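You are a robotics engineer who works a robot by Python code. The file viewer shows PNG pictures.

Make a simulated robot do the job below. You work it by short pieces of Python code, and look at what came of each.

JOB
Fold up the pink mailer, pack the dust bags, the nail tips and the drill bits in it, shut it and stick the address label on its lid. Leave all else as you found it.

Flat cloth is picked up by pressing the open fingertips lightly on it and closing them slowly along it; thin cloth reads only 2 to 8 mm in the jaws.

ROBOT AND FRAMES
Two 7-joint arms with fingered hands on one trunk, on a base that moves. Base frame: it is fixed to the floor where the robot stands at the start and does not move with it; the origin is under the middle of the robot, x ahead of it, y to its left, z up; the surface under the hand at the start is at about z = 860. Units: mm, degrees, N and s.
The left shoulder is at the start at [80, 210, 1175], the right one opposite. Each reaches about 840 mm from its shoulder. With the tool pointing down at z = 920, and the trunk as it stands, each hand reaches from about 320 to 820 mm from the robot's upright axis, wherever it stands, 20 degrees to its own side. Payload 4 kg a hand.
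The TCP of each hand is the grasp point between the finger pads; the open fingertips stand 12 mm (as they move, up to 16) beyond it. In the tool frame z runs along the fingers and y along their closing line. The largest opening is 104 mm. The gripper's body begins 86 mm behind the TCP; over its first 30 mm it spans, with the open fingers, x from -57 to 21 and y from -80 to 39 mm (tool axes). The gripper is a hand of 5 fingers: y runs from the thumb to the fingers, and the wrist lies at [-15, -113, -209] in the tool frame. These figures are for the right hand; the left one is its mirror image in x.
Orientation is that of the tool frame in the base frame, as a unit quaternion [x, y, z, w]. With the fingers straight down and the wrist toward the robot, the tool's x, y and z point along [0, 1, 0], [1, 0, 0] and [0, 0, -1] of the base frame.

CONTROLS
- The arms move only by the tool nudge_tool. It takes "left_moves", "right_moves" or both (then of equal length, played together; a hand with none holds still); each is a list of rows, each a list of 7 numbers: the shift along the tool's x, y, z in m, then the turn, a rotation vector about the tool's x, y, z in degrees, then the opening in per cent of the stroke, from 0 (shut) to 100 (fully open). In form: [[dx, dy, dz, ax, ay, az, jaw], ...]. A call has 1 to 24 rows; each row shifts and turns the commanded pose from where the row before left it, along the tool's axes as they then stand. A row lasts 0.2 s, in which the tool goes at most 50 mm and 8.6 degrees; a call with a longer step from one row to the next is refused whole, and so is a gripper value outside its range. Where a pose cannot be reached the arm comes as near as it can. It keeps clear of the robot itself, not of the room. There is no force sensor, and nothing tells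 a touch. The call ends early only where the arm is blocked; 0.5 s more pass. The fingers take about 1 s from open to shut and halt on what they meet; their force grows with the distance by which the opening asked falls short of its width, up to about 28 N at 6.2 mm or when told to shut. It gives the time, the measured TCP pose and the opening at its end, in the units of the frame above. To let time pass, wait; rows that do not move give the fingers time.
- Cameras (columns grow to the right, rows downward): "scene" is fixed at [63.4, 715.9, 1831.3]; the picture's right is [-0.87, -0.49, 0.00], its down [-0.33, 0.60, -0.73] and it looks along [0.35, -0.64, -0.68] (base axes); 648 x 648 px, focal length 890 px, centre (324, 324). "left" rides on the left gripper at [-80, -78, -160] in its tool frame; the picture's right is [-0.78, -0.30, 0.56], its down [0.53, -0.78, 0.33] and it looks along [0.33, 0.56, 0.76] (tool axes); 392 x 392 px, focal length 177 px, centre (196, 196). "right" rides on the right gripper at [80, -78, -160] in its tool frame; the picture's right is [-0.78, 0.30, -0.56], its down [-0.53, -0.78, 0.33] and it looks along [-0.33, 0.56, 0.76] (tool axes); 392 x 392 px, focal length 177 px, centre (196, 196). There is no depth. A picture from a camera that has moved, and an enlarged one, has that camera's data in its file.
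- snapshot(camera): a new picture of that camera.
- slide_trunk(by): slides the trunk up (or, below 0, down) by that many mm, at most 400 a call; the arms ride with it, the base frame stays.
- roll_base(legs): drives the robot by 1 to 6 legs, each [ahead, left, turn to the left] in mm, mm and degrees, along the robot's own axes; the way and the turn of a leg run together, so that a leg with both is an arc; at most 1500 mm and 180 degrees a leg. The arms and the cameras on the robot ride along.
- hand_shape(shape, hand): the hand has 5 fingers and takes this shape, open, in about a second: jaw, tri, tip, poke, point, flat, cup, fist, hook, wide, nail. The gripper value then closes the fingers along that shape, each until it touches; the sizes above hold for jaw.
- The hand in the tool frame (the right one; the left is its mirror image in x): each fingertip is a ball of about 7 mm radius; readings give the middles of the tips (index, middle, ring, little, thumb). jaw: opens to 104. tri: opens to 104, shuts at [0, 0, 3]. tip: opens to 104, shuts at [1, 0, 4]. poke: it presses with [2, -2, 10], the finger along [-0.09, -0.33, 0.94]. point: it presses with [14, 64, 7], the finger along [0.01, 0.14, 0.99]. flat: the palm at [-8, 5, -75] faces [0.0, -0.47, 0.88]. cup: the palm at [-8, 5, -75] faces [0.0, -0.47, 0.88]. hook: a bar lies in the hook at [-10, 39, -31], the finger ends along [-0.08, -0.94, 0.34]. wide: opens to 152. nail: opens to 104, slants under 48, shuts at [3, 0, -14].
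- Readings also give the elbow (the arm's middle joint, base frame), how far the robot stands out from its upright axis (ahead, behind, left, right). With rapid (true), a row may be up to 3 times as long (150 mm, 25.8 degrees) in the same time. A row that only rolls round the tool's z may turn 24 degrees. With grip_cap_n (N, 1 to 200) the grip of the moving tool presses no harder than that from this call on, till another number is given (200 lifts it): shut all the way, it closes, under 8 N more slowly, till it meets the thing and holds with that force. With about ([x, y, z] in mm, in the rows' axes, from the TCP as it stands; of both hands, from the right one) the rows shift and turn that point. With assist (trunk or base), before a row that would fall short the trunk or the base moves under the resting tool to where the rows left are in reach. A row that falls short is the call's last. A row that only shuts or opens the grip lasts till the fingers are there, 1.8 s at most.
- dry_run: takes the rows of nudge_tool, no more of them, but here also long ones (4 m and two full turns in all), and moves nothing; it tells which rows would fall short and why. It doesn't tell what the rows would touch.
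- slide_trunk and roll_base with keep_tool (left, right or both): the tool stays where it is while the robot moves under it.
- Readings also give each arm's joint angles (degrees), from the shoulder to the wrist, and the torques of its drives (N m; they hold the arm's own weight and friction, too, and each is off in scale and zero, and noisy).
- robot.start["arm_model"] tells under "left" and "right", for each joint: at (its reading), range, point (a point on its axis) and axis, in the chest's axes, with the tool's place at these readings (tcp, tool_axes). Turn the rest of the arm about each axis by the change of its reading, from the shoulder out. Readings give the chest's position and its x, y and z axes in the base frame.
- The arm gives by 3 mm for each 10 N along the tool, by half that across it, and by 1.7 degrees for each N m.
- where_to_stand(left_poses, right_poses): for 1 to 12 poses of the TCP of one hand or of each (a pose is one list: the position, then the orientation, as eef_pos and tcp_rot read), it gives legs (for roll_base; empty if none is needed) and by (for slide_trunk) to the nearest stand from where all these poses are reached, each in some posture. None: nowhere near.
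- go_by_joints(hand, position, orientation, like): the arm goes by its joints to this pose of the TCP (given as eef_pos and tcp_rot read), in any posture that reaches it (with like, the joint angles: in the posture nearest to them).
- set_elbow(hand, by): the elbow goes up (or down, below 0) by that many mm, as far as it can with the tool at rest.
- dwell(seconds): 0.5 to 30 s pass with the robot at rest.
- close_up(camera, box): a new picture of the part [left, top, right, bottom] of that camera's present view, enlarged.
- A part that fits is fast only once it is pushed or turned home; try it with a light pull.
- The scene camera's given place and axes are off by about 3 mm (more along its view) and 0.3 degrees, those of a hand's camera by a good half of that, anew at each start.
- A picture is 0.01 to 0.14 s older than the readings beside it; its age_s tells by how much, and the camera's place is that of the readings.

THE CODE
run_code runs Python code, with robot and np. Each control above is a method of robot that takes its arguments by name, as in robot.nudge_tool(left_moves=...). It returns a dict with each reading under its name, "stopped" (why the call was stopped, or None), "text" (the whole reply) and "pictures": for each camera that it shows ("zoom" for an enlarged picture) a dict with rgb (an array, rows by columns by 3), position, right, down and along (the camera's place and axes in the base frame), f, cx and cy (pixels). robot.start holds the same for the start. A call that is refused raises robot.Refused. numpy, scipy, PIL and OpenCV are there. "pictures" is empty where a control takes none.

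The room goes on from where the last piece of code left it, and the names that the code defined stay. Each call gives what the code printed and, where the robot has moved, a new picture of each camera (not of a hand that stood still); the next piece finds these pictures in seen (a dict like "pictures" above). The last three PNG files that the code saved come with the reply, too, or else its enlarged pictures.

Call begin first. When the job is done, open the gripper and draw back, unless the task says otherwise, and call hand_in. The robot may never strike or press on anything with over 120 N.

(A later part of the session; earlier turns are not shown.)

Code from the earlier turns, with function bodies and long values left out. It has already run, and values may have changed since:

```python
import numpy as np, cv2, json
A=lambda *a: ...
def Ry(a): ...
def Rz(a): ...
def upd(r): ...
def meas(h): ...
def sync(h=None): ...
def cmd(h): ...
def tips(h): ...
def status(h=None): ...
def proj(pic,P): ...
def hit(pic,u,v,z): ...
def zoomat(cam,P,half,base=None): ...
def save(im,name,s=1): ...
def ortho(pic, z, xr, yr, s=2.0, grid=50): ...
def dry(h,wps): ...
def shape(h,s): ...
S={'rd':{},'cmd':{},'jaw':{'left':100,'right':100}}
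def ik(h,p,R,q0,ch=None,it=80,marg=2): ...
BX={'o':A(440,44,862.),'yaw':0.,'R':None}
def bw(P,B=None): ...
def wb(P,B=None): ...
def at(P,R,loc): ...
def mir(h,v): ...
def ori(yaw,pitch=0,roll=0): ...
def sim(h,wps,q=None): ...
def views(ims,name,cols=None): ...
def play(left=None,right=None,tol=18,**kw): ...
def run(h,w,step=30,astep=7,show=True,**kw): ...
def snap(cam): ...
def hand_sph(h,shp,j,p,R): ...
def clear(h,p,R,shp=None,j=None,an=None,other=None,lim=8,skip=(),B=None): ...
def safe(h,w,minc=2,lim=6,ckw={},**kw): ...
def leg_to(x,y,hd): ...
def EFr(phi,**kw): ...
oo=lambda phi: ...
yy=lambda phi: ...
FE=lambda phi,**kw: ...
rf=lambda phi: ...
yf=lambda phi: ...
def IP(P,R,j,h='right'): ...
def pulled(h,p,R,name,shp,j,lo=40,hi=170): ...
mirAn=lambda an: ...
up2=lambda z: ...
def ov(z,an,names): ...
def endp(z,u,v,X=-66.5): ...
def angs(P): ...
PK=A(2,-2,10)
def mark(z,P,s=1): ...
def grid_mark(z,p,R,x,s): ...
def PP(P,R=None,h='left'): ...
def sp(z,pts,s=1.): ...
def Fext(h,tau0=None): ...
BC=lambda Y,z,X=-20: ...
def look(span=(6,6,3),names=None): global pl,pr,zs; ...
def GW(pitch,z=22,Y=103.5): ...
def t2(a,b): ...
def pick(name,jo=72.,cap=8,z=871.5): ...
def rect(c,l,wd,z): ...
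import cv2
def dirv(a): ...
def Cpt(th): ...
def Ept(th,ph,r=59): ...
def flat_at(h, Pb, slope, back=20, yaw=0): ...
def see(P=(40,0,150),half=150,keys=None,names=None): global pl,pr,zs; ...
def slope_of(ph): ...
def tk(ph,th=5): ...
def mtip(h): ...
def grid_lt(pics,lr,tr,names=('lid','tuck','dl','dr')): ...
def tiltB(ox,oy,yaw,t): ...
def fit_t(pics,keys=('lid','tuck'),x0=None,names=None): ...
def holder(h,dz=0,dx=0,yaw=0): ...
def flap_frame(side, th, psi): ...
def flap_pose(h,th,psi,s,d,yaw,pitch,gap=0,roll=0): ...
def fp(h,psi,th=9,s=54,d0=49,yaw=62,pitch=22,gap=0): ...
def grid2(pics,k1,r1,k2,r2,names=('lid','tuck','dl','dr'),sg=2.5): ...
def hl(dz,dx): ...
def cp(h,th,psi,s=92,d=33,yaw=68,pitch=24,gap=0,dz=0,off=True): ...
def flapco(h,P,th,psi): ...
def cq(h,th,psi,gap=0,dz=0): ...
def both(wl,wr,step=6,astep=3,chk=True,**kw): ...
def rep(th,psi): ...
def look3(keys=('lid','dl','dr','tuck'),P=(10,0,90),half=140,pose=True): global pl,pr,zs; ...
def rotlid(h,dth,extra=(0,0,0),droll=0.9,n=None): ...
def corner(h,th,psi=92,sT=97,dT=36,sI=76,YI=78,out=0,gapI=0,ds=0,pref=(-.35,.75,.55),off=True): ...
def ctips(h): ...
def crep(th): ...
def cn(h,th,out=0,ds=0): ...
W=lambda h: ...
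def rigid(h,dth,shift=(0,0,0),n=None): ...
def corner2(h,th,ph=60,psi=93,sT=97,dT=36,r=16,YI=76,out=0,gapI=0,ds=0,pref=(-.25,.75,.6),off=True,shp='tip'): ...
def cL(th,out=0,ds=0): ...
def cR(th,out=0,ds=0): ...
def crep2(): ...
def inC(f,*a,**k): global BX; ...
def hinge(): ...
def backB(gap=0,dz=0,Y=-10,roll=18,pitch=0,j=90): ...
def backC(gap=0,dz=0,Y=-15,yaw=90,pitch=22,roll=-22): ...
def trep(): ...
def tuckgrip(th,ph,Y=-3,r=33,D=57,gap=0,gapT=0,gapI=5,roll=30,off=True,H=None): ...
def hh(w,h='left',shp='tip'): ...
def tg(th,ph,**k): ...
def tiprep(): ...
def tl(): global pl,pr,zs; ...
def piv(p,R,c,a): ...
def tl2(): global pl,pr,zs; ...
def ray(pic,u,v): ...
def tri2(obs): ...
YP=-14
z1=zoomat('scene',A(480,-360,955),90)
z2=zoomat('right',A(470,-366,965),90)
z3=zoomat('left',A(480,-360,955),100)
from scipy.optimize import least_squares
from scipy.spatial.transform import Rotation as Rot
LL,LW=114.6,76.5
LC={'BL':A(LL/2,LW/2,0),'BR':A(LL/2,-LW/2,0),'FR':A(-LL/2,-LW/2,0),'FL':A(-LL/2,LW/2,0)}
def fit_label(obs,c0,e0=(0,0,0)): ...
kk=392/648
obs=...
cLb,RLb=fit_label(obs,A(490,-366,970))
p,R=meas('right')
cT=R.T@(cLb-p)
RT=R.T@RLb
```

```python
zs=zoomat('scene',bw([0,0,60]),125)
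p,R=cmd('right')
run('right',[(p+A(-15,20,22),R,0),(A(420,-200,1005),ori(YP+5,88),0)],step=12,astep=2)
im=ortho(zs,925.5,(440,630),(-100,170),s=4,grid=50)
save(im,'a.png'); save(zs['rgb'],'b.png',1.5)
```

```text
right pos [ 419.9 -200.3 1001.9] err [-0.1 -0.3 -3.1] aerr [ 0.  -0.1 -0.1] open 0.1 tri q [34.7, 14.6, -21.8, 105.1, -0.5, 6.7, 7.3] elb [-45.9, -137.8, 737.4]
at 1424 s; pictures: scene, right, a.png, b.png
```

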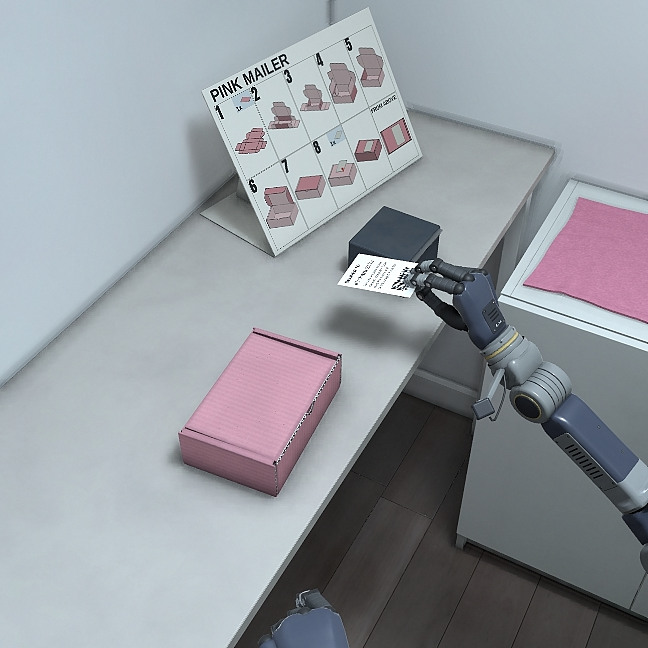

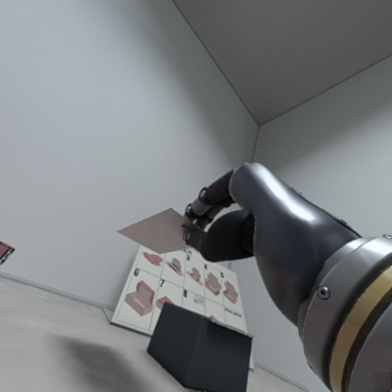

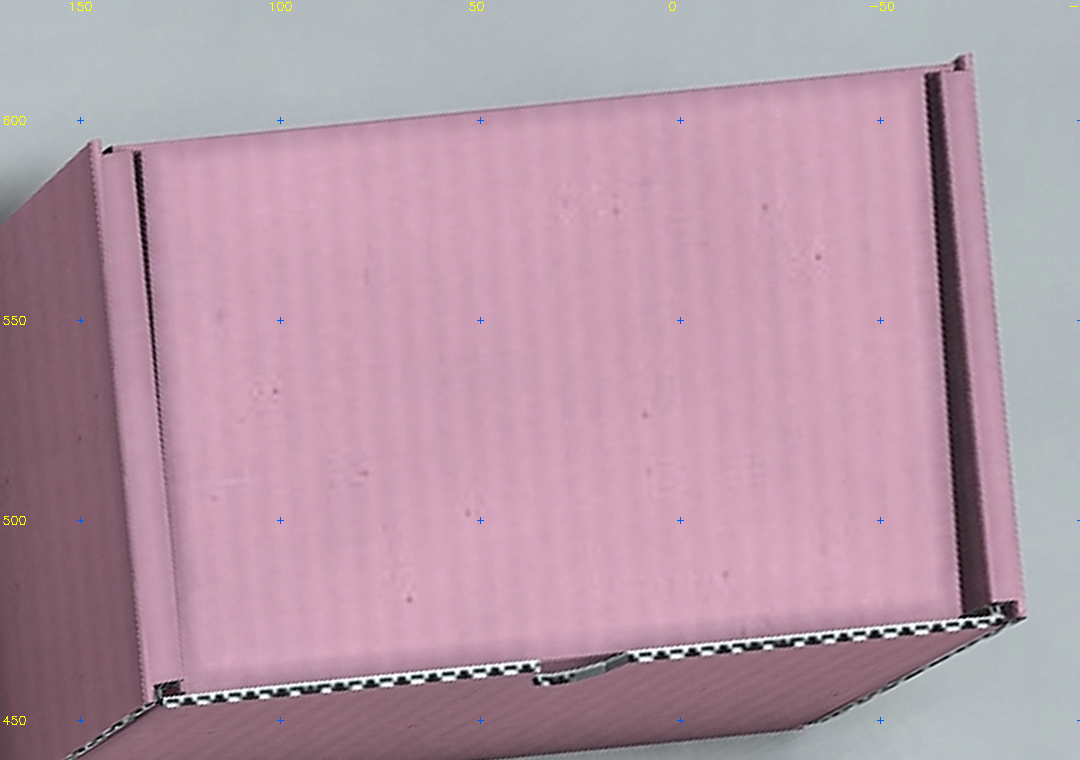

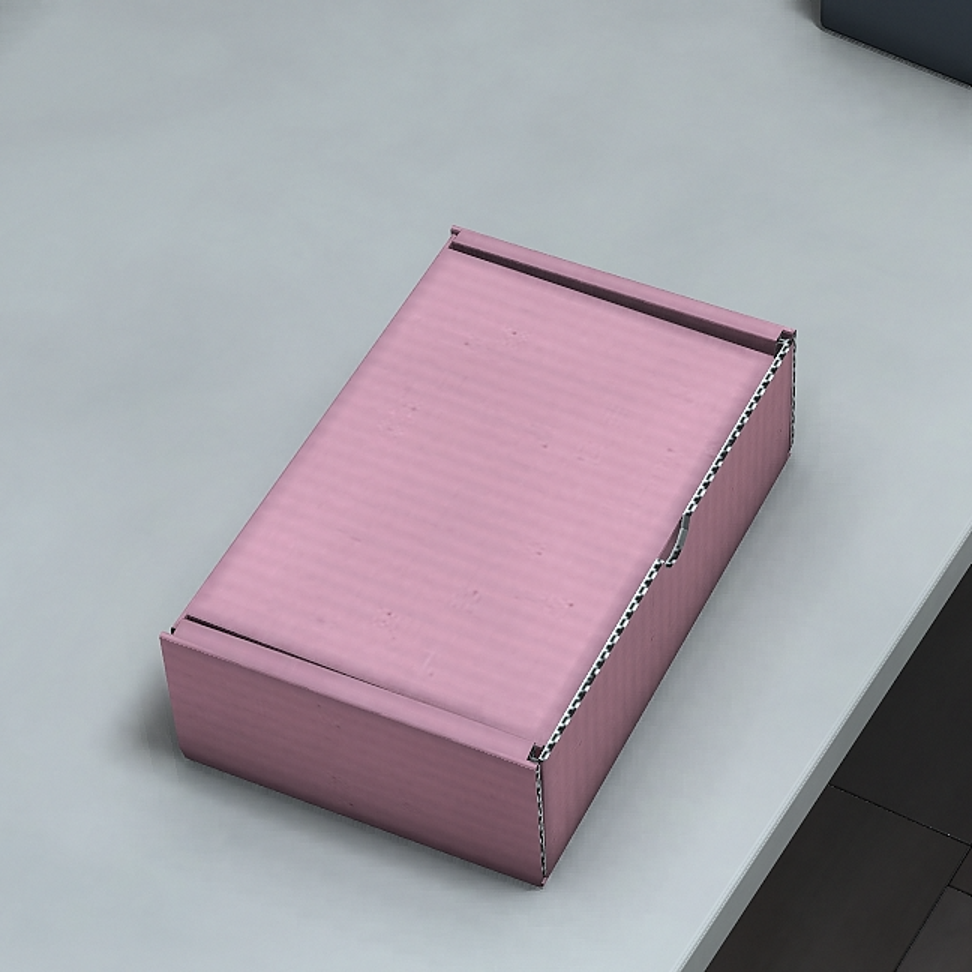

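```python
bot={n:hit(zs,u/1.5,v/1.5,861.5) for n,(u,v) in dict(FL=(543,886),FR=(791,455),BL=(183,756)).items()}; print(bot,(bot['FR']+bot['BL'])/2)
for zt in (925.5,927,928.5):
    top={n:hit(zs,u/1.5,v/1.5,zt) for n,(u,v) in dict(FL=(537,766),FR=(796,331),BL=(160,635),BR=(454,226)).items()}; print(zt,top,sum(top.values())/4)
LIDC=A(534.5,32,926); LYAW=5.7
eX=Rz(LYAW)@A(1,0,0); eY=Rz(LYAW)@A(0,1,0)
BX.update(o=A(536.5,32.3,862),yaw=LYAW)
LAB=LIDC-19.7*eY
def label_hand(tilt,dz=0,dX=0,dY=0):
    RL=Rz(LYAW)@Ry(tilt); far=LAB+(LL/2+dX)*eX+dY*eY+A(0,0,1.2+dz); c=far-RL@A(LL/2,0,0)
    R=RL@RT.T; return c-R@cT,R
for tilt in (12,15,18):
    p,R=label_hand(tilt); print(tilt,np.round(p),np.round(p+R@A(-15,-113,-209)),clear('right',p,R,shp='tri',j=0,lim=14))
print(dry('right',[label_hand(8,60,-30,-80),label_hand(17,25),label_hand(17)])[:100]); print(sim('right',[label_hand(8,60,-30,-80),label_hand(17,25),label_hand(17)]))
def anchor(dz=0,X=49,Y=0,yaw=-50,pitch=14):
    R=ori(yaw,pitch); return at(LAB+X*eX+Y*eY+A(0,0,1+dz),R,mir('left',PK)),R
q0=A(S['rd']['left_joint angles'])
for dx in (0,50,90):
    p,R=anchor(); print(dx,ik('left',p-A(dx,0,0),R,q0))
    p,R=label_hand(17); print('   R',ik('right',p-A(dx,0,0),R,A(S['rd']['right_joint angles'])))
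C1,r1,n1=hand_sph('left','poke',100,*anchor()); C2,r2,n2=hand_sph('right','tri',0,*label_hand(17))
d=np.linalg.norm(C1[:,None]-C2[None],axis=2)-r1[:,None]-r2[None]; i,j=np.unravel_index(d.argmin(),d.shape); print(d.min(),n1[i],n2[j])
print([(n,np.round(wb(c)).tolist()) for c,n in zip(C1,n1) if n.endswith('tip')][2::3])
```

```text
{'FL': array([454.1, 133.3, 861.5]), 'FR': array([474.9, -83. , 861.5]), 'BL': array([593.3, 147.4, 861.5])} [534.1  32.2 861.5]
925.5 {'FL': array([454.4, 132. , 925.5]), 'FR': array([475.4, -86. , 925.5]), 'BL': array([594.9, 146.7, 925.5]), 'BR': array([616.1, -72.5, 925.5])} [535.2  30.  925.5]
927 {'FL': array([453.8, 133. , 927. ]), 'FR': array([474.7, -84.7, 927. ]), 'BL': array([594. , 147.6, 927. ]), 'BR': array([615.2, -71.2, 927. ])} [534.4  31.2 927. ]
928.5 {'FL': array([453.1, 134. , 928.5]), 'FR': array([474. , -83.4, 928.5]), 'BL': array([593.2, 148.6, 928.5]), 'BR': array([614.2, -69.9, 928.5])} [533.6  32.3 928.5]
12 [491.   7. 949.] [267.   9. 867.] front:th2+6 lid:th2+9 tuck:th2+9
15 [492.   7. 954.] [264.   9. 885.] front:th2+13
18 [493.   7. 959.] [262.   9. 902.] 
every row is in reach
right fingertips at the last pose, as now bent (base frame): [[499.0, 15.0, 96
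sim right [-52.  32.  50.  91.   3.   3. -31.] worst 0.3 elbow [-10.  29. 771.] wrist [263.   9. 896.]
[-52.3  32.3  49.9  91.1   3.3   2.9 -31.2]
0 (array([-14.9,  96.3, -62.3,   4. ,  92.5, -53.2, -39.3]), np.float64(12.066067018435598))
   R (array([-52.5,  32.5,  50.3,  91.1,  -0.3,   2.9, -27.7]), np.float64(0.20076926267508652))
50 (array([ -3.8,  92.4, -67. ,  30.4,  88. , -55.2, -21.4]), np.float64(0.01936427574131028))
   R (array([-68.5,  28.7,  64. , 101.8,  -5.1,   1.1, -24.2]), np.float64(0.03531673182048233))
90 (array([  3.7,  90.8, -70. ,  48.4,  83.9, -54.9,  -8.6]), np.float64(0.031913509754032586))
   R (array([-84.2,  27.4,  77.6, 109.5, -15.6,   0.7, -14.9]), np.float64(0.035074241026149366))
43.56095752471188 cam idx1
[('idxtip', [50.0, -26.0, 73.0]), ('midtip', [48.0, -2.0, 117.0]), ('ringtip', [60.0, 11.0, 122.0]), ('littip', [67.0, 21.0, 126.0]), ('thtip', [35.0, -18.0, 112.0])]
at 1424 s; pictures: scene
```

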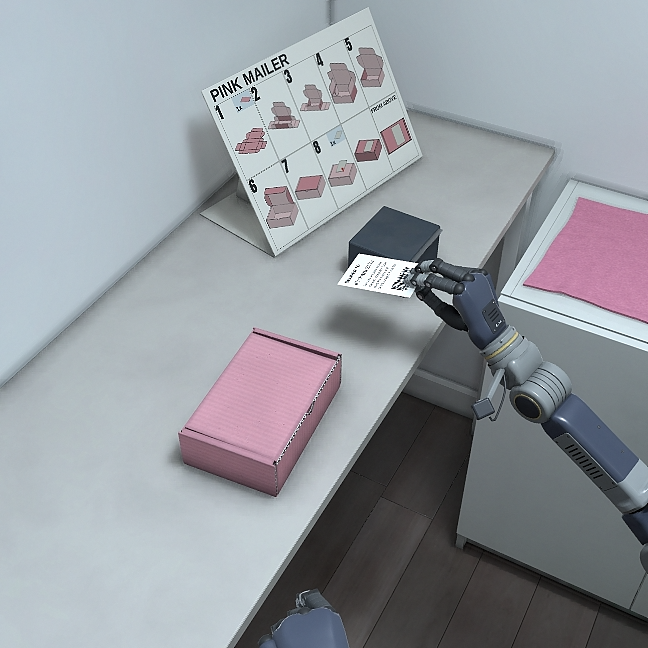

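```python
LIDC=A(534.2,31.9,926.5); LAB=LIDC-19.7*eY
shape('left','poke')
run('left',[(A(290,230,1050),ori(-50,20),100)],step=25)
leg=leg_to(-75,180,0.5); print(leg)
upd(robot.roll_base(legs=[leg])); sync(); print(S['rd']['robot x, y, heading'],S['rd']['stopped']); status()
w=[label_hand(9,55,-10,-70)+(0,),label_hand(16,25)+(0,)]
print(sim('right',[x[:2] for x in w]+[label_hand(16)]))
safe('right',w,step=10,astep=2)
z1=zoomat('scene',LAB+A(0,0,25),100); z2=zoomat('right',LAB+A(0,0,25),100); pl=snap('left')
views([z1['rgb'],cv2.resize(z2['rgb'],(648,648))],'b.png')
```

```text
left pos [ 290.6  231.1 1048.6] err [ 0.6  1.1 -1.4] aerr [-0.   0.1  0.1] open 0.1 poke q [56.6, 91.4, -49.0, 104.9, 101.0, -71.9, 3.0] elb [59.2, 581.4, 1023.4]
[94.40804185101757, 72.44267826258576, 0.09999999999999998]
[-74.9, 185.8, 0.6] None
left pos [ 384.1  309.  1051.3] err [0. 0. 0.] aerr [0. 0. 0.] open 0.1 poke q [56.5, 91.3, -49.1, 104.9, 101.0, -71.8, 2.9] elb [151.4, 658.2, 1025.3]
right pos [ 514.5 -122.4 1003.2] err [0. 0. 0.] aerr [0. 0. 0.] open 0.1 tri q [34.6, 14.6, -21.7, 105.3, -2.2, 6.3, 8.8] elb [49.8, -63.0, 733.7]
sim right [-48.   7.  45. 113. -64.  -6.  55.] worst 0.5 elbow [  7.   2. 733.] wrist [263.   8. 891.]
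[-48.5   6.7  44.9 113.2 -64.3  -6.1  55.3]
right pos [490.3   8.3 980.9] err [-1.8  1.2 -0.5] aerr [0.1 0.3 0.1] open 0.1 tri q [-31.1, 8.4, 26.2, 117.0, -38.3, -11.8, 29.3] elb [23.0, -1.7, 732.4]
at 1433 s; pictures: scene, right, left, b.png
```

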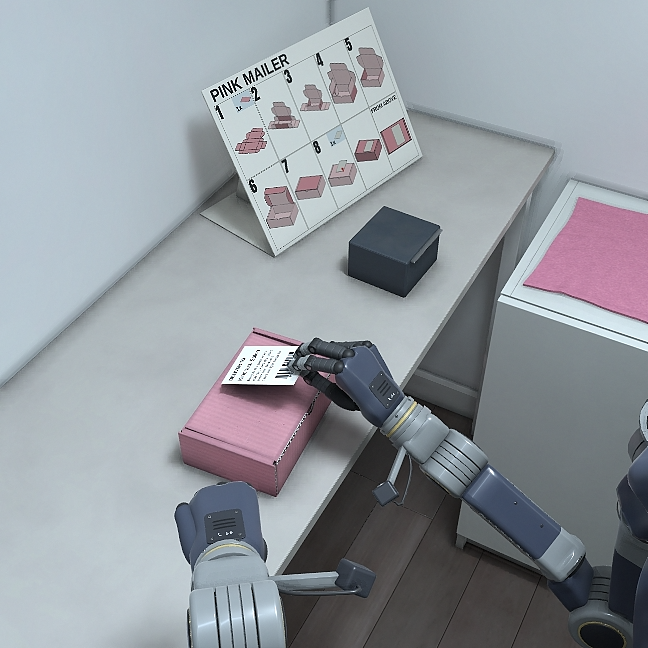

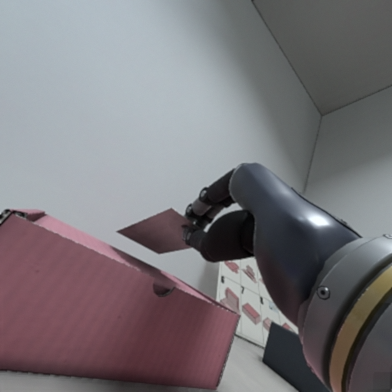

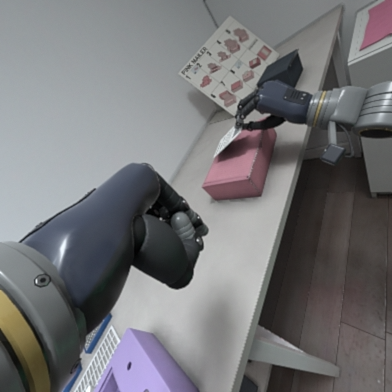

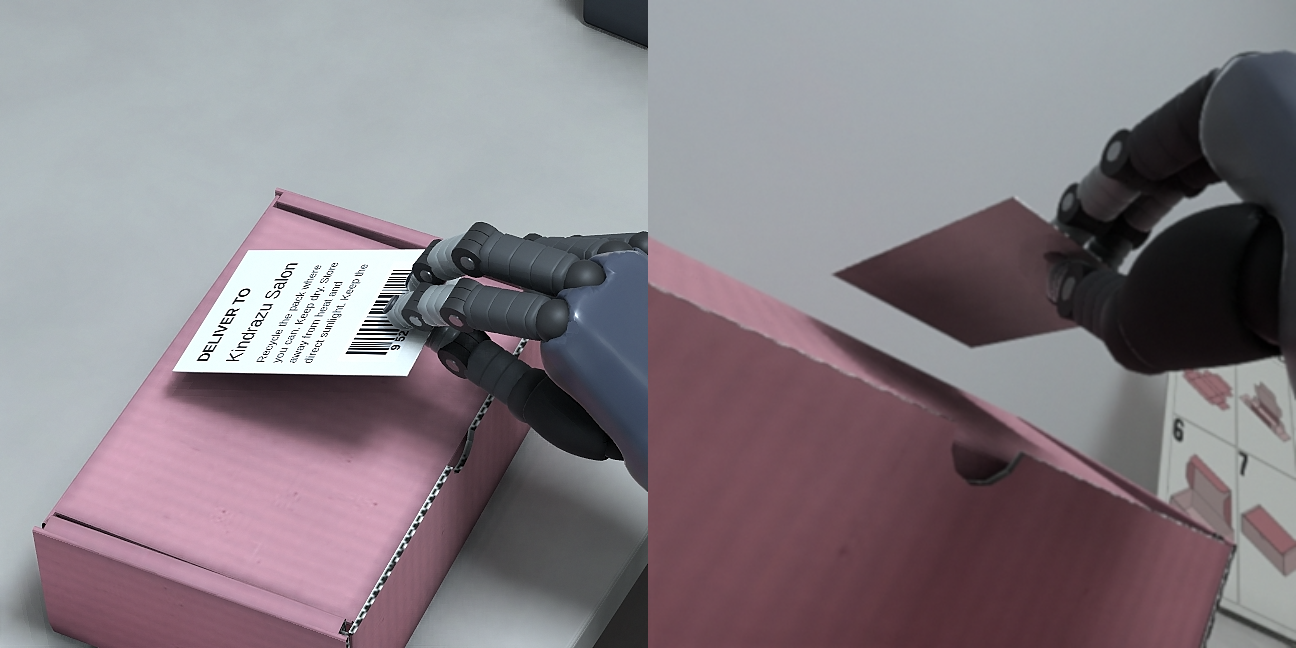

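```python
obs=[(z1,'BL',173,371),(z1,'BR',247,250),(z1,'FL',407,377),(z2,'BL',185*kk,274*kk),(z2,'BR',300*kk,346*kk),(z2,'FL',367*kk,197*kk)]
cLb,RLb=fit_label(obs,LAB+A(0,0,40),(5,16,0))
for n in ('BL','BR','FL'): P=cLb+RLb@LC[n]-LAB; print(n,np.round([P@eX,P@eY,P[2]],1))
p,R=cmd('right'); cT=R.T@(cLb-p); RT=R.T@RLb     # relative to the commanded pose
safe('right',[label_hand(16,5)+(0,)],step=4,astep=2)
z1=zoomat('scene',LAB+A(0,0,10),100); z2=zoomat('right',LAB+A(0,0,10),100); z3=zoomat('left',LAB+A(0,0,10),100)
views([z1['rgb'],cv2.resize(z2['rgb'],(648,648)),cv2.resize(z3['rgb'],(648,648))],'b.png')
```

```text
label [535.9  15.6 963.9   9.8  19.4   1.3] rms 2.11
BL [51.5 45.4 19.1]
BR [ 56.4 -31.   17.5]
FL [-56.3  37.7  57.2]
right pos [492.7   6.9 964. ] err [-0.4 -0.2  0.7] aerr [0.1 0.2 0.1] open 0.1 tri q [-48.9, 6.8, 42.6, 112.1, -104.9, -10.9, 92.6] elb [6.2, 0.4, 730.4]
at 1435 s; pictures: scene, right, b.png
```

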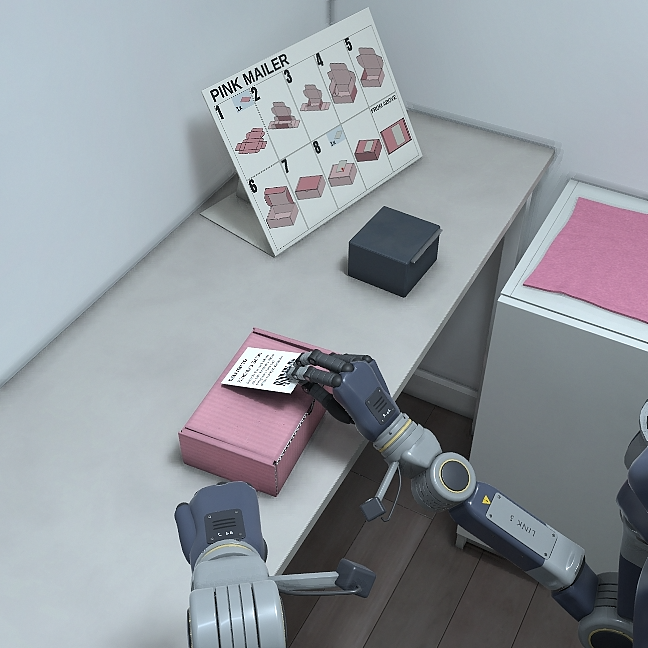

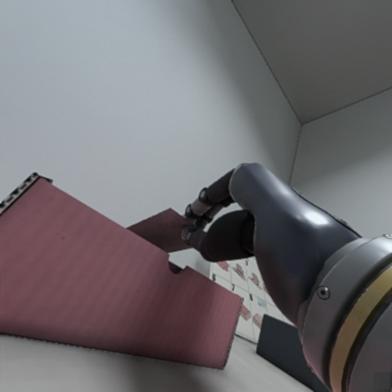

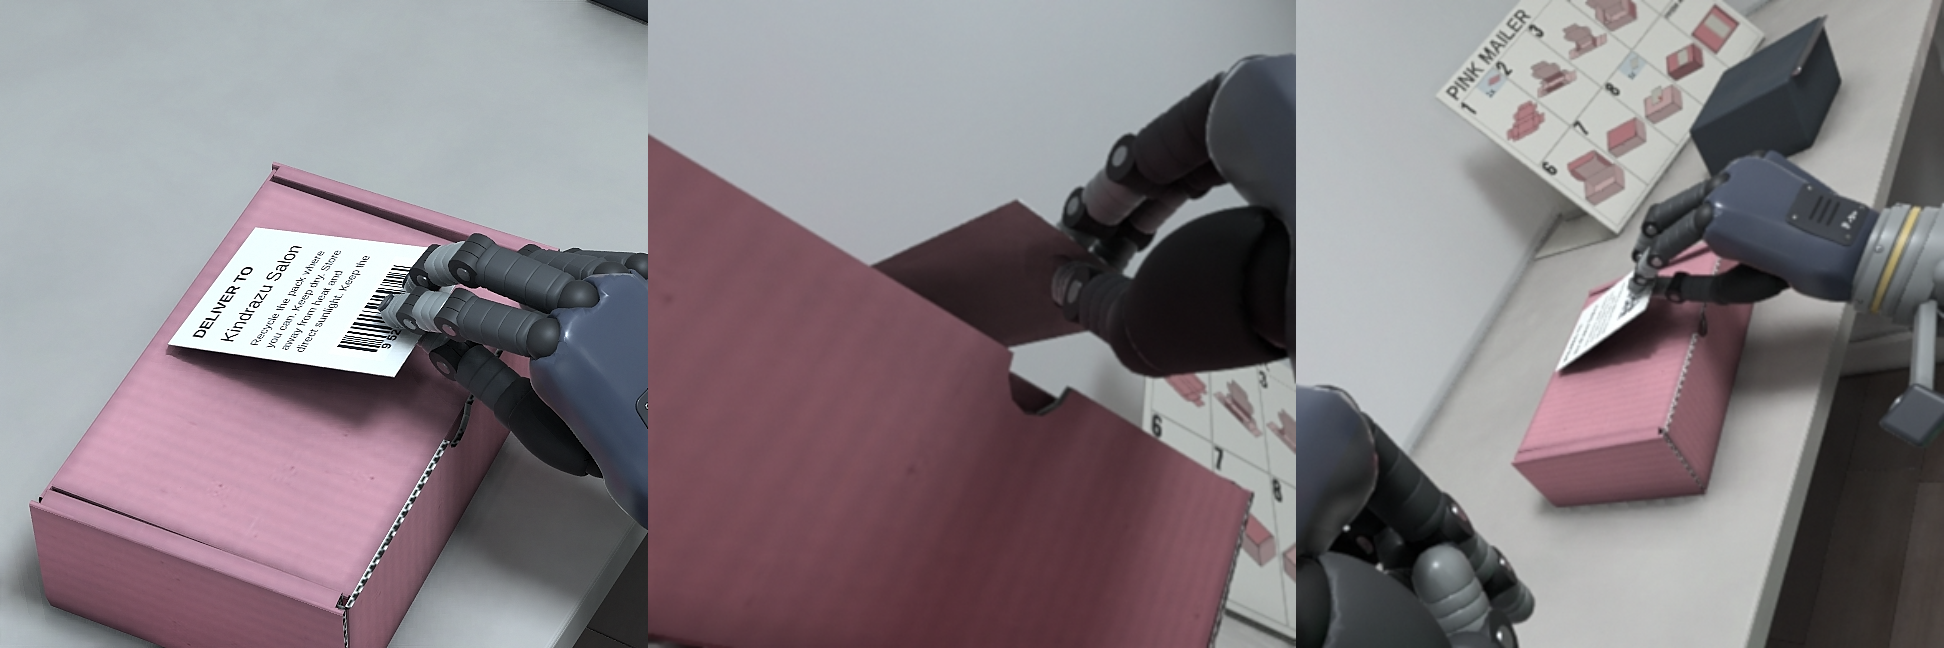

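```python
def fit_label2(obs,c0,e0,grip=None):
    def f(x):
        R=Rot.from_euler('ZYX',x[3:],degrees=True).as_matrix(); out=[]
        for pic,n,u,v,wt in obs:
            P=x[:3]+R@LC[n]; d=ray(pic,u,v); out+=list(wt*np.cross(P-A(pic['position']),d))
        if grip is not None: out+=list((R.T@(grip-x[:3])-A(-45.5,-1.2,0))*A(.3,.3,1))
        return out
    r=least_squares(f,np.r_[c0,e0]); print('label',np.round(r.x,1),'rms',round(float(np.sqrt(np.mean(r.fun**2))),2))
    c,R=r.x[:3],Rot.from_euler('ZYX',r.x[3:],degrees=True).as_matrix()
    for n in ('BL','BR','FL'): P=c+R@LC[n]-LAB; print(' ',n,np.round([P@eX,P@eY,P[2]],1),end='')
    print(); return c,R
t=tips('right'); G=(t[4]+(t[0]+t[1])/2)/2
so=[(z1,'BL',166,346,1),(z1,'BR',255,227,1),(z1,'FL',394,377,1)]
fit_label2(so,LAB+A(0,0,20),(5,16,0),G)
cLb,RLb=fit_label2(so+[(z3,'BL',260*kk,370*kk,.4)],LAB+A(0,0,20),(5,16,0),G)
def draw_target(pic,s=1.5):
    im=cv2.resize(np.ascontiguousarray(pic['rgb']),None,fx=s,fy=s)
    P=[A(proj(pic,LAB+Rz(LYAW)@LC[n]))*s for n in ('BL','BR','FR','FL')]
    cv2.polylines(im,[np.int32(np.round(P))],True,(0,255,0),1); return im
z3=zoomat('left',LAB+A(20,0,5),55)
views([draw_target(z1,1.3),draw_target(z3,2.15)],'a.png')
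```

```text
label [538.5  11.  950.6   2.9  16.9  -2.1] rms 0.22
  BL [58.4 34.   6.1]  BR [ 55.5 -42.4   8.8]  FL [-51.2  39.3  39.3]
label [538.1  11.3 951.    3.   16.5  -1.6] rms 0.43
  BL [58.2 34.4  7.2]  BR [ 55.2 -42.    9.3]  FL [-51.6  39.6  39.8]
at 1435 s; pictures: a.png
```

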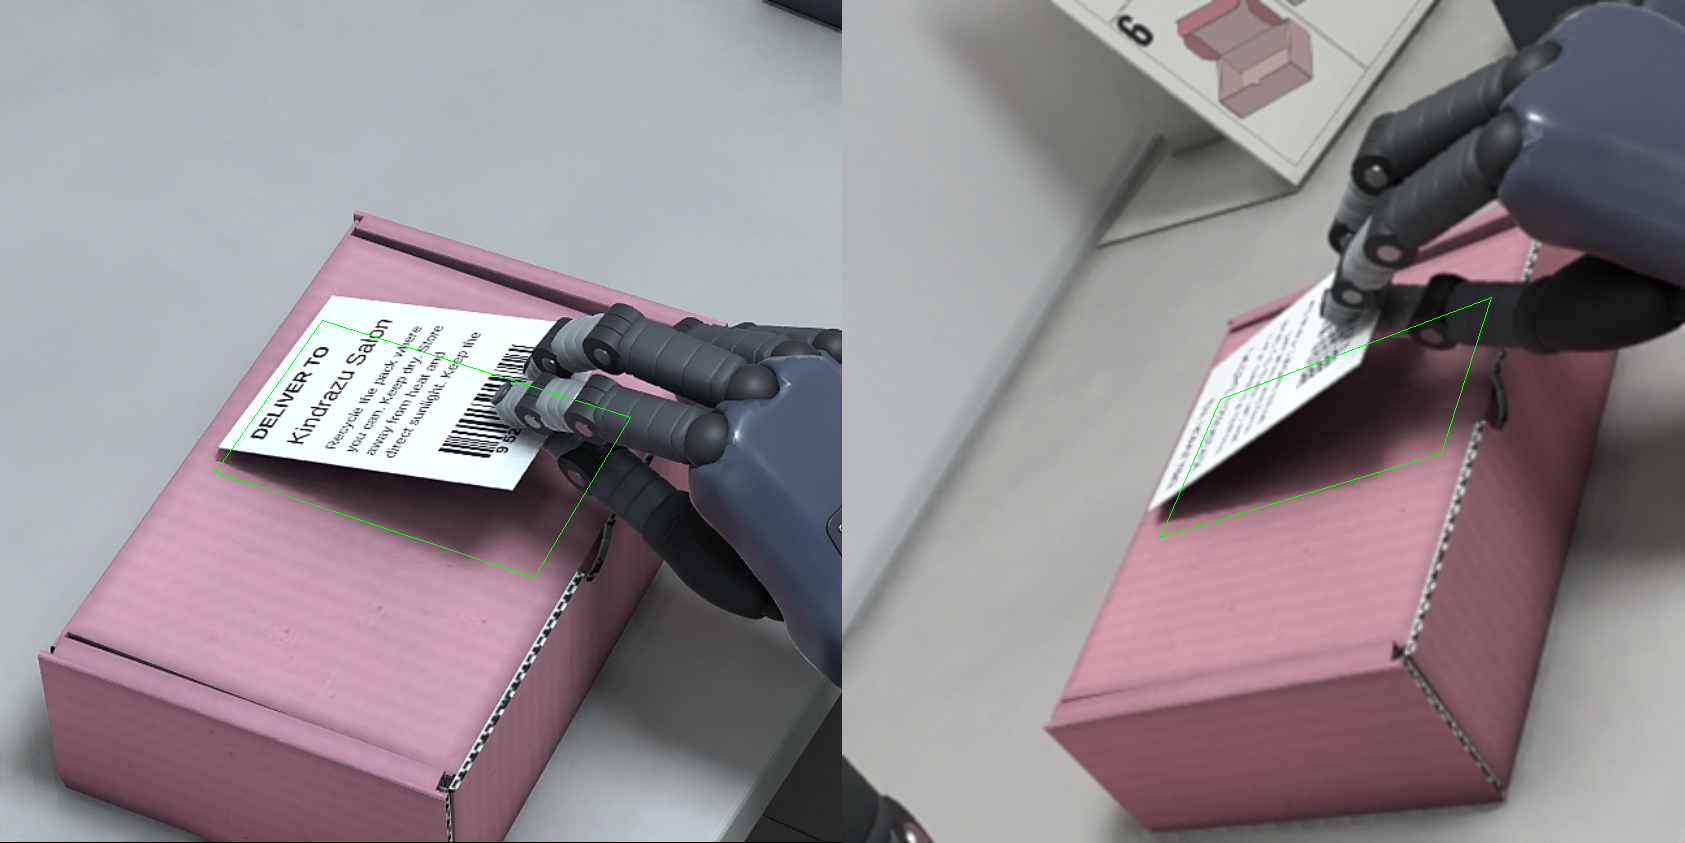

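```python
cLb,RLb=fit_label2(so,LAB+A(0,0,20),(5,16,0),G)
p,R=cmd('right'); cT=R.T@(cLb-p); RT=R.T@RLb
safe('right',[label_hand(16,4)+(0,),label_hand(16,1)+(0,)],step=2,astep=1)
z1=zoomat('scene',LAB+A(0,0,10),100); z3=zoomat('left',LAB+A(20,0,5),55)
views([draw_target(z1,1.3),draw_target(z3,2.15)],'a.png')
```

```text
label [538.5  11.  950.6   2.9  16.9  -2.1] rms 0.22
  BL [58.4 34.   6.1]  BR [ 55.5 -42.4   8.8]  FL [-51.2  39.3  39.3]
right pos [491.8   5.1 956.5] err [-1.3 -1.3  0. ] aerr [-0.2  0.1  0.2] open 0.1 tri q [-44.6, 5.0, 38.7, 111.2, -116.1, -10.9, 108.1] elb [3.4, -7.6, 727.6]
at 1437 s; pictures: scene, right, a.png
```

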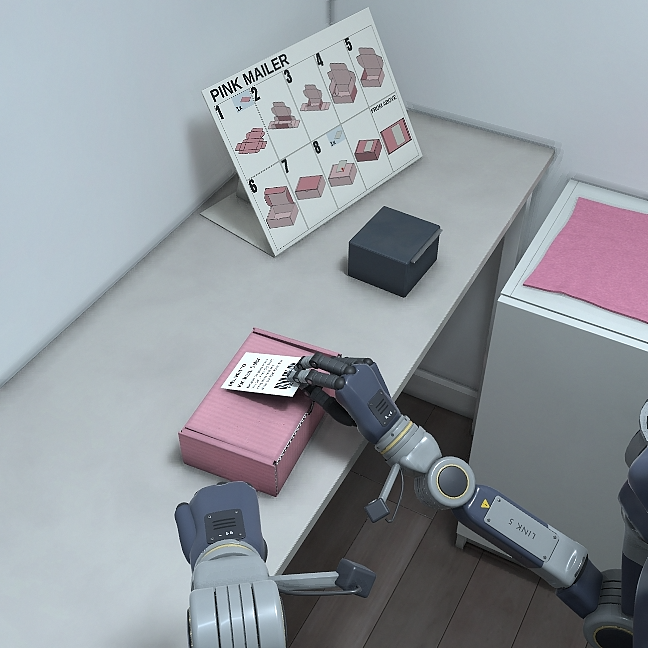

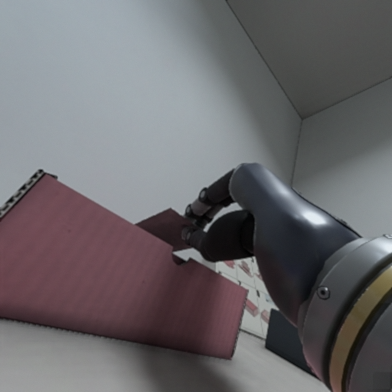

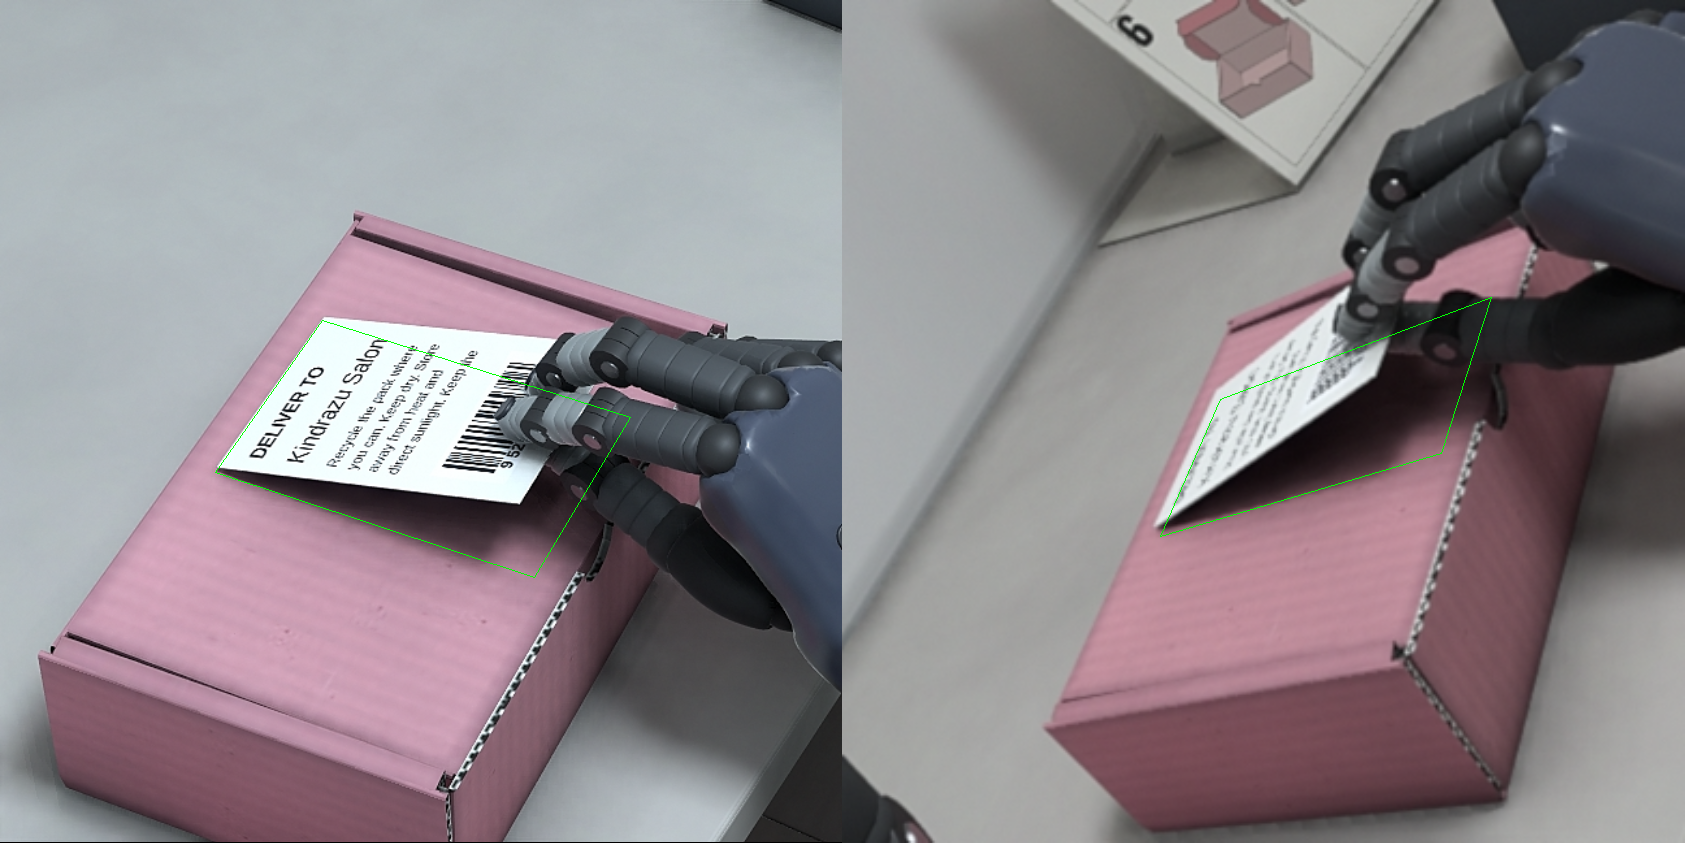

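```python
pa,Ra=anchor(22,X=50)
w=[(A(480,190,1040),Ra,100),(pa+A(-10,30,40),Ra,100),(pa,Ra,100)]
print('hands',hh(w,shp='poke'))
safe('left',w,step=18,astep=5)
def ltip():
    P=tips('left')[0]-LAB; return np.round([P@eX,P@eY,P[2]],1)
print(ltip())
z1=zoomat('scene',LAB+A(0,0,10),100); z3=zoomat('left',LAB+A(10,0,5),80)
views([draw_target(z1,1.3),draw_target(z3,2.15)],'a.png')
```

```text
hands 58
left pos [589.5  18.2 960.1] err [ 2.4 -0.7  0.4] aerr [-0.3  0.2 -0.2] open 0.1 poke q [-9.9, 96.6, -74.2, 34.9, 86.8, -53.6, -7.5] elb [299.6, 367.3, 1061.6]
[51.5 -0.5 30.7]
at 1442 s; pictures: scene, left, a.png
```

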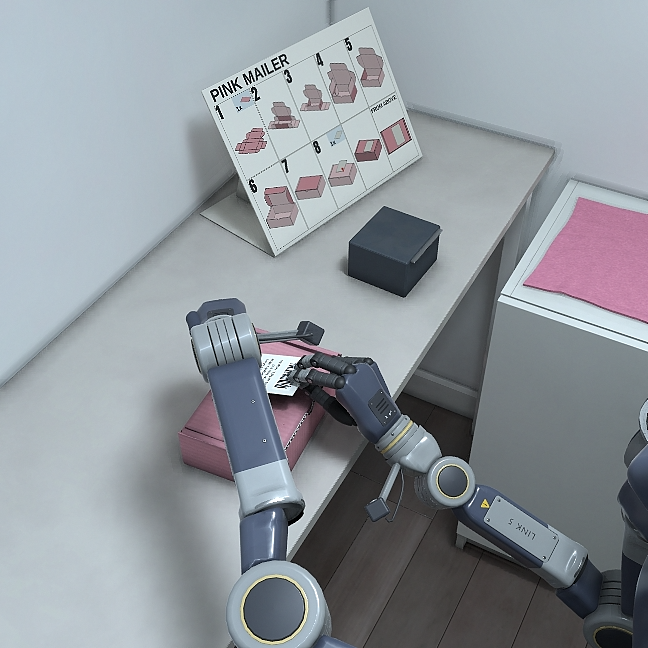

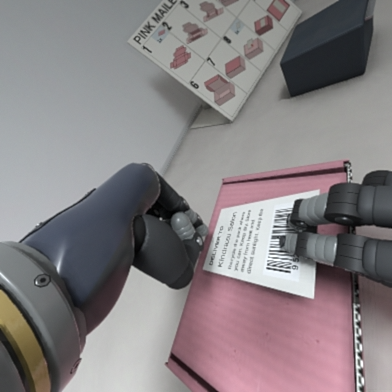

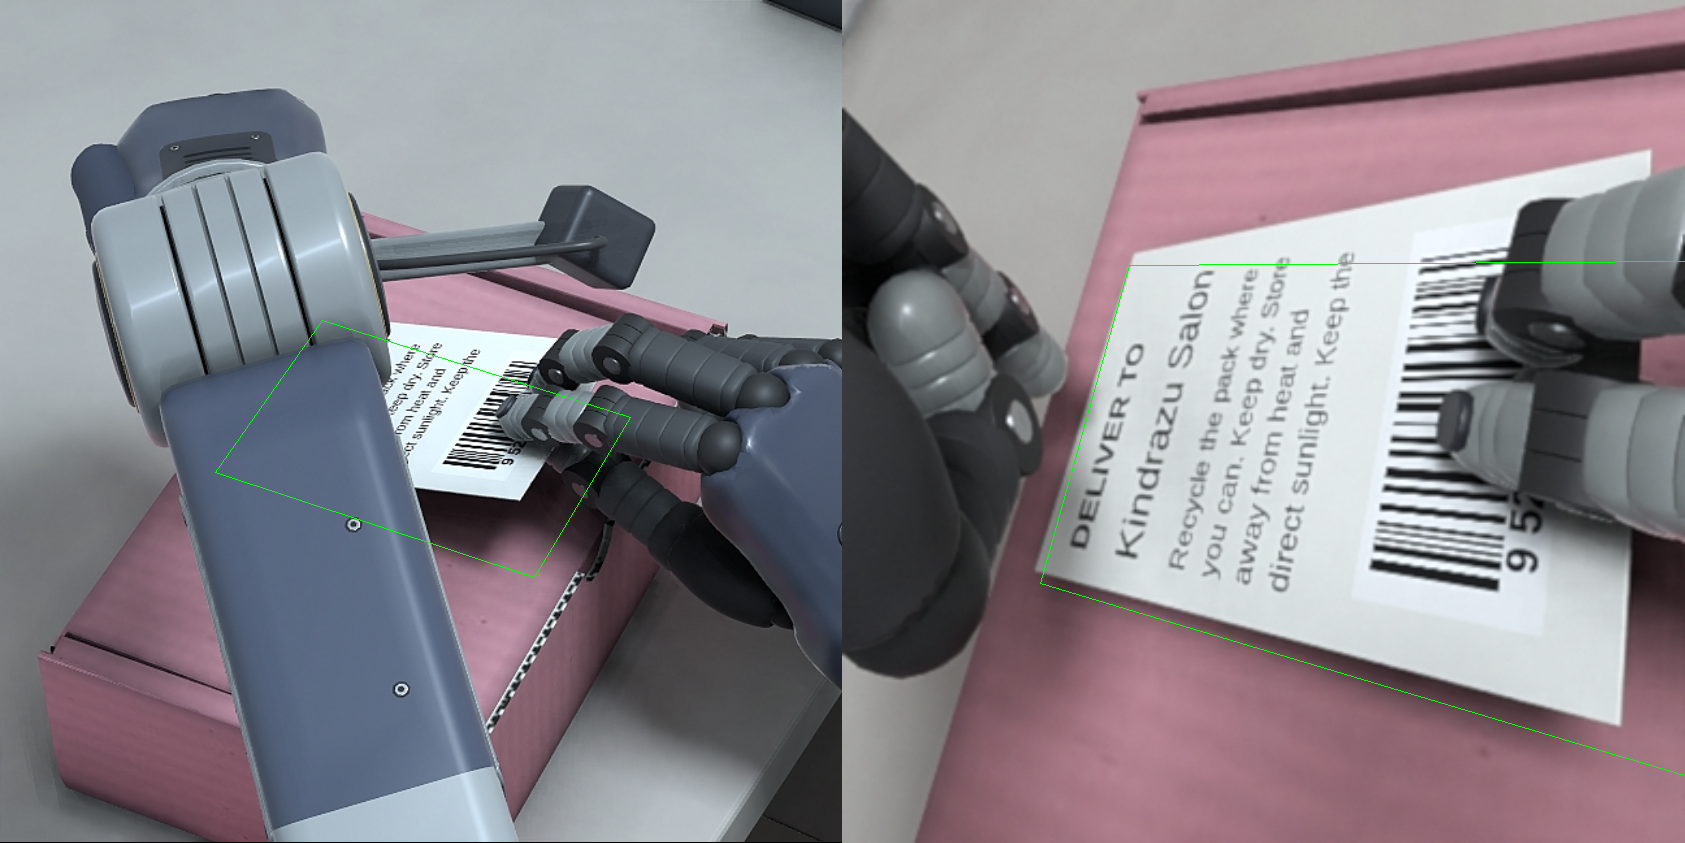

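```python
p,R=cmd('left')
run('left',[(p-3*eX+A(0,0,-14),R),(p-3*eX+A(0,0,-24),R)],step=3)
print(ltip(),S['rd']['left_fingertips'][0]); print(tips('right'))
z3=zoomat('left',LAB+A(0,0,5),80); z2=zoomat('right',LAB+A(-20,0,15),70)
views([draw_target(z3,2.15),draw_target(z2,2.15)],'a.png')
```

```text
left pos [584.4  18.3 940.2] err [ 0.3 -0.3  4.5] aerr [-0.2 -0.2 -0.3] open 0.1 poke q [-8.1, 94.0, -74.7, 38.7, 85.0, -51.5, -5.6] elb [301.4, 377.6, 1046.7]
[46.  -0.7 10.6] [-3.2, -0.7, 3.0]
[[498.9  11.9 960.9]
 [497.1  -3.6 962.4]
 [426.  -12.4 962.1]
 [418.5 -24.5 961.2]
 [495.1   5.  951.6]]
at 1444 s; pictures: scene, left, a.png
```

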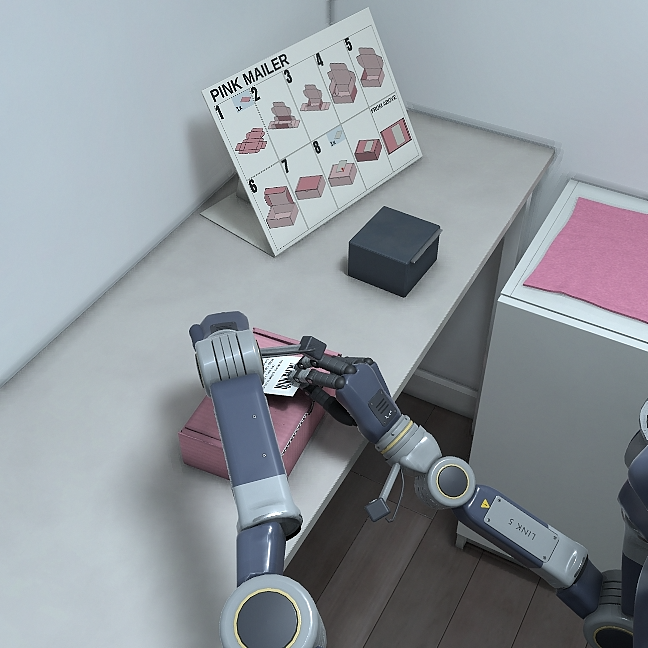

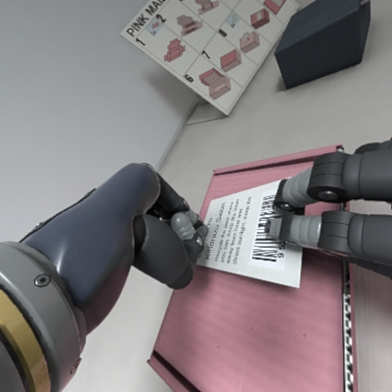

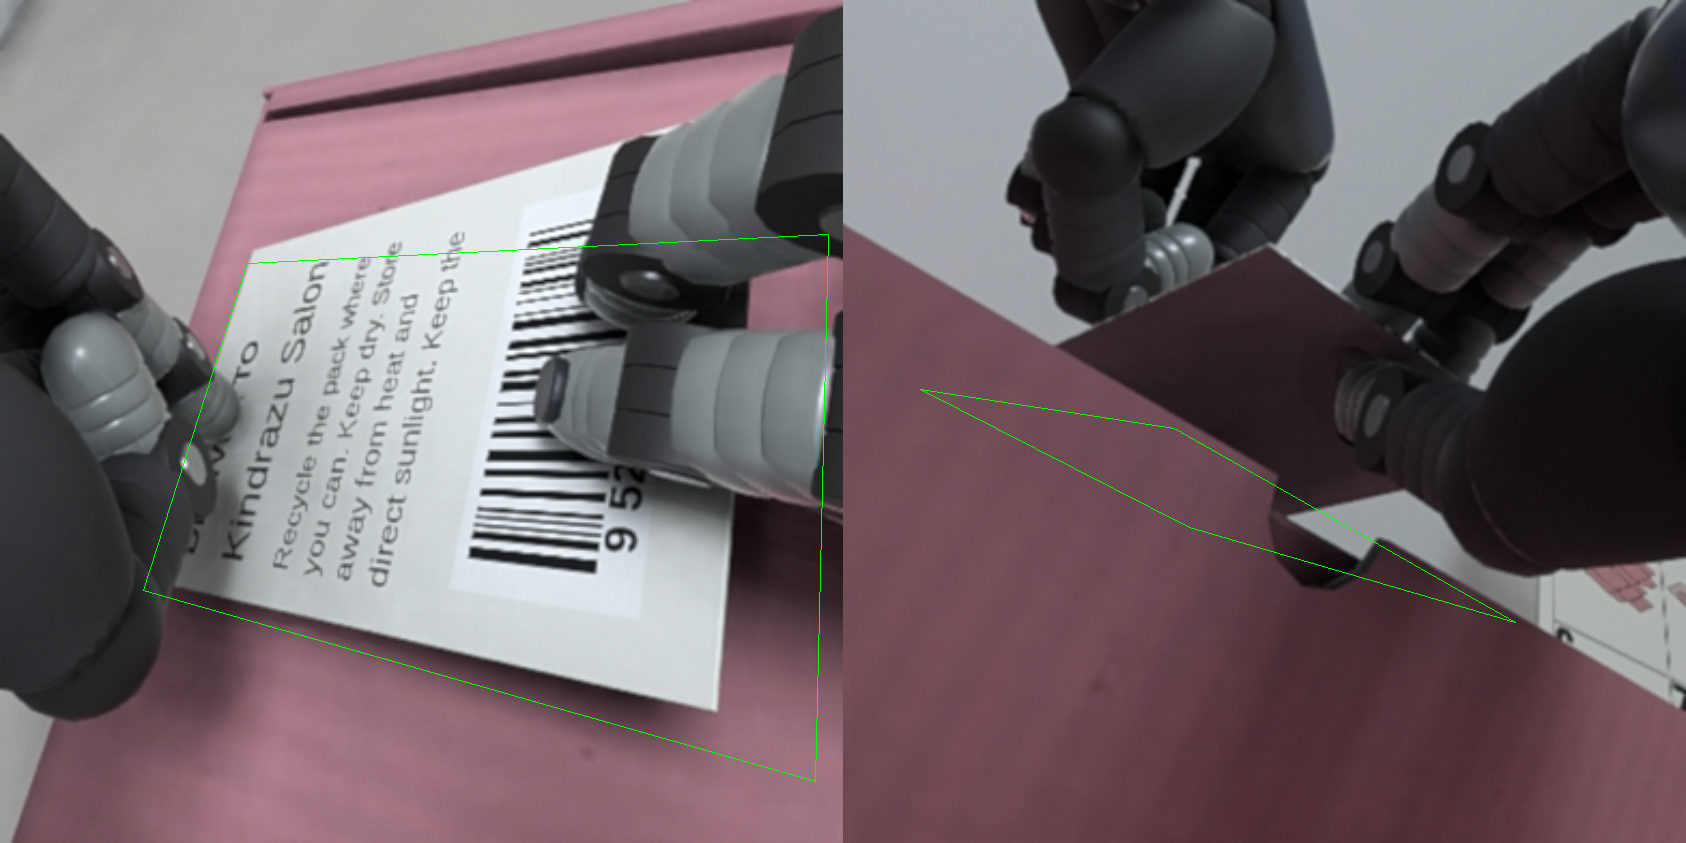

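```python
p,R=cmd('right')
play(right=[(p,R,6),(p,R,12),(p,R,12),(p,R,12)]); status('right')
z3a=zoomat('left',LAB+A(0,0,5),80)
run('right',[(p-14*eX+A(0,0,-1),R,12),(p-32*eX,R,12)],step=2)
print(ltip())
z3=zoomat('left',LAB+A(0,0,5),80)
views([draw_target(z3a,2.15),draw_target(z3,2.15)],'a.png')
```

```text
right pos [493.3   5.1 957. ] err [ 0.2 -1.3  0.5] aerr [-0.2  0.1 -0. ] open 11.4 tri q [-48.1, 5.2, 42.5, 111.3, -116.8, -10.5, 108.5] elb [5.1, -4.0, 734.1]
right pos [460.2   2.5 957. ] err [-1.  -0.8  0.5] aerr [-0.2  0.1 -0. ] open 12.9 tri q [-50.5, -3.0, 40.8, 117.1, -106.2, -16.1, 101.0] elb [-21.6, -39.8, 731.8]
[48.   1.1  8.8]
at 1451 s; pictures: scene, right, a.png
```

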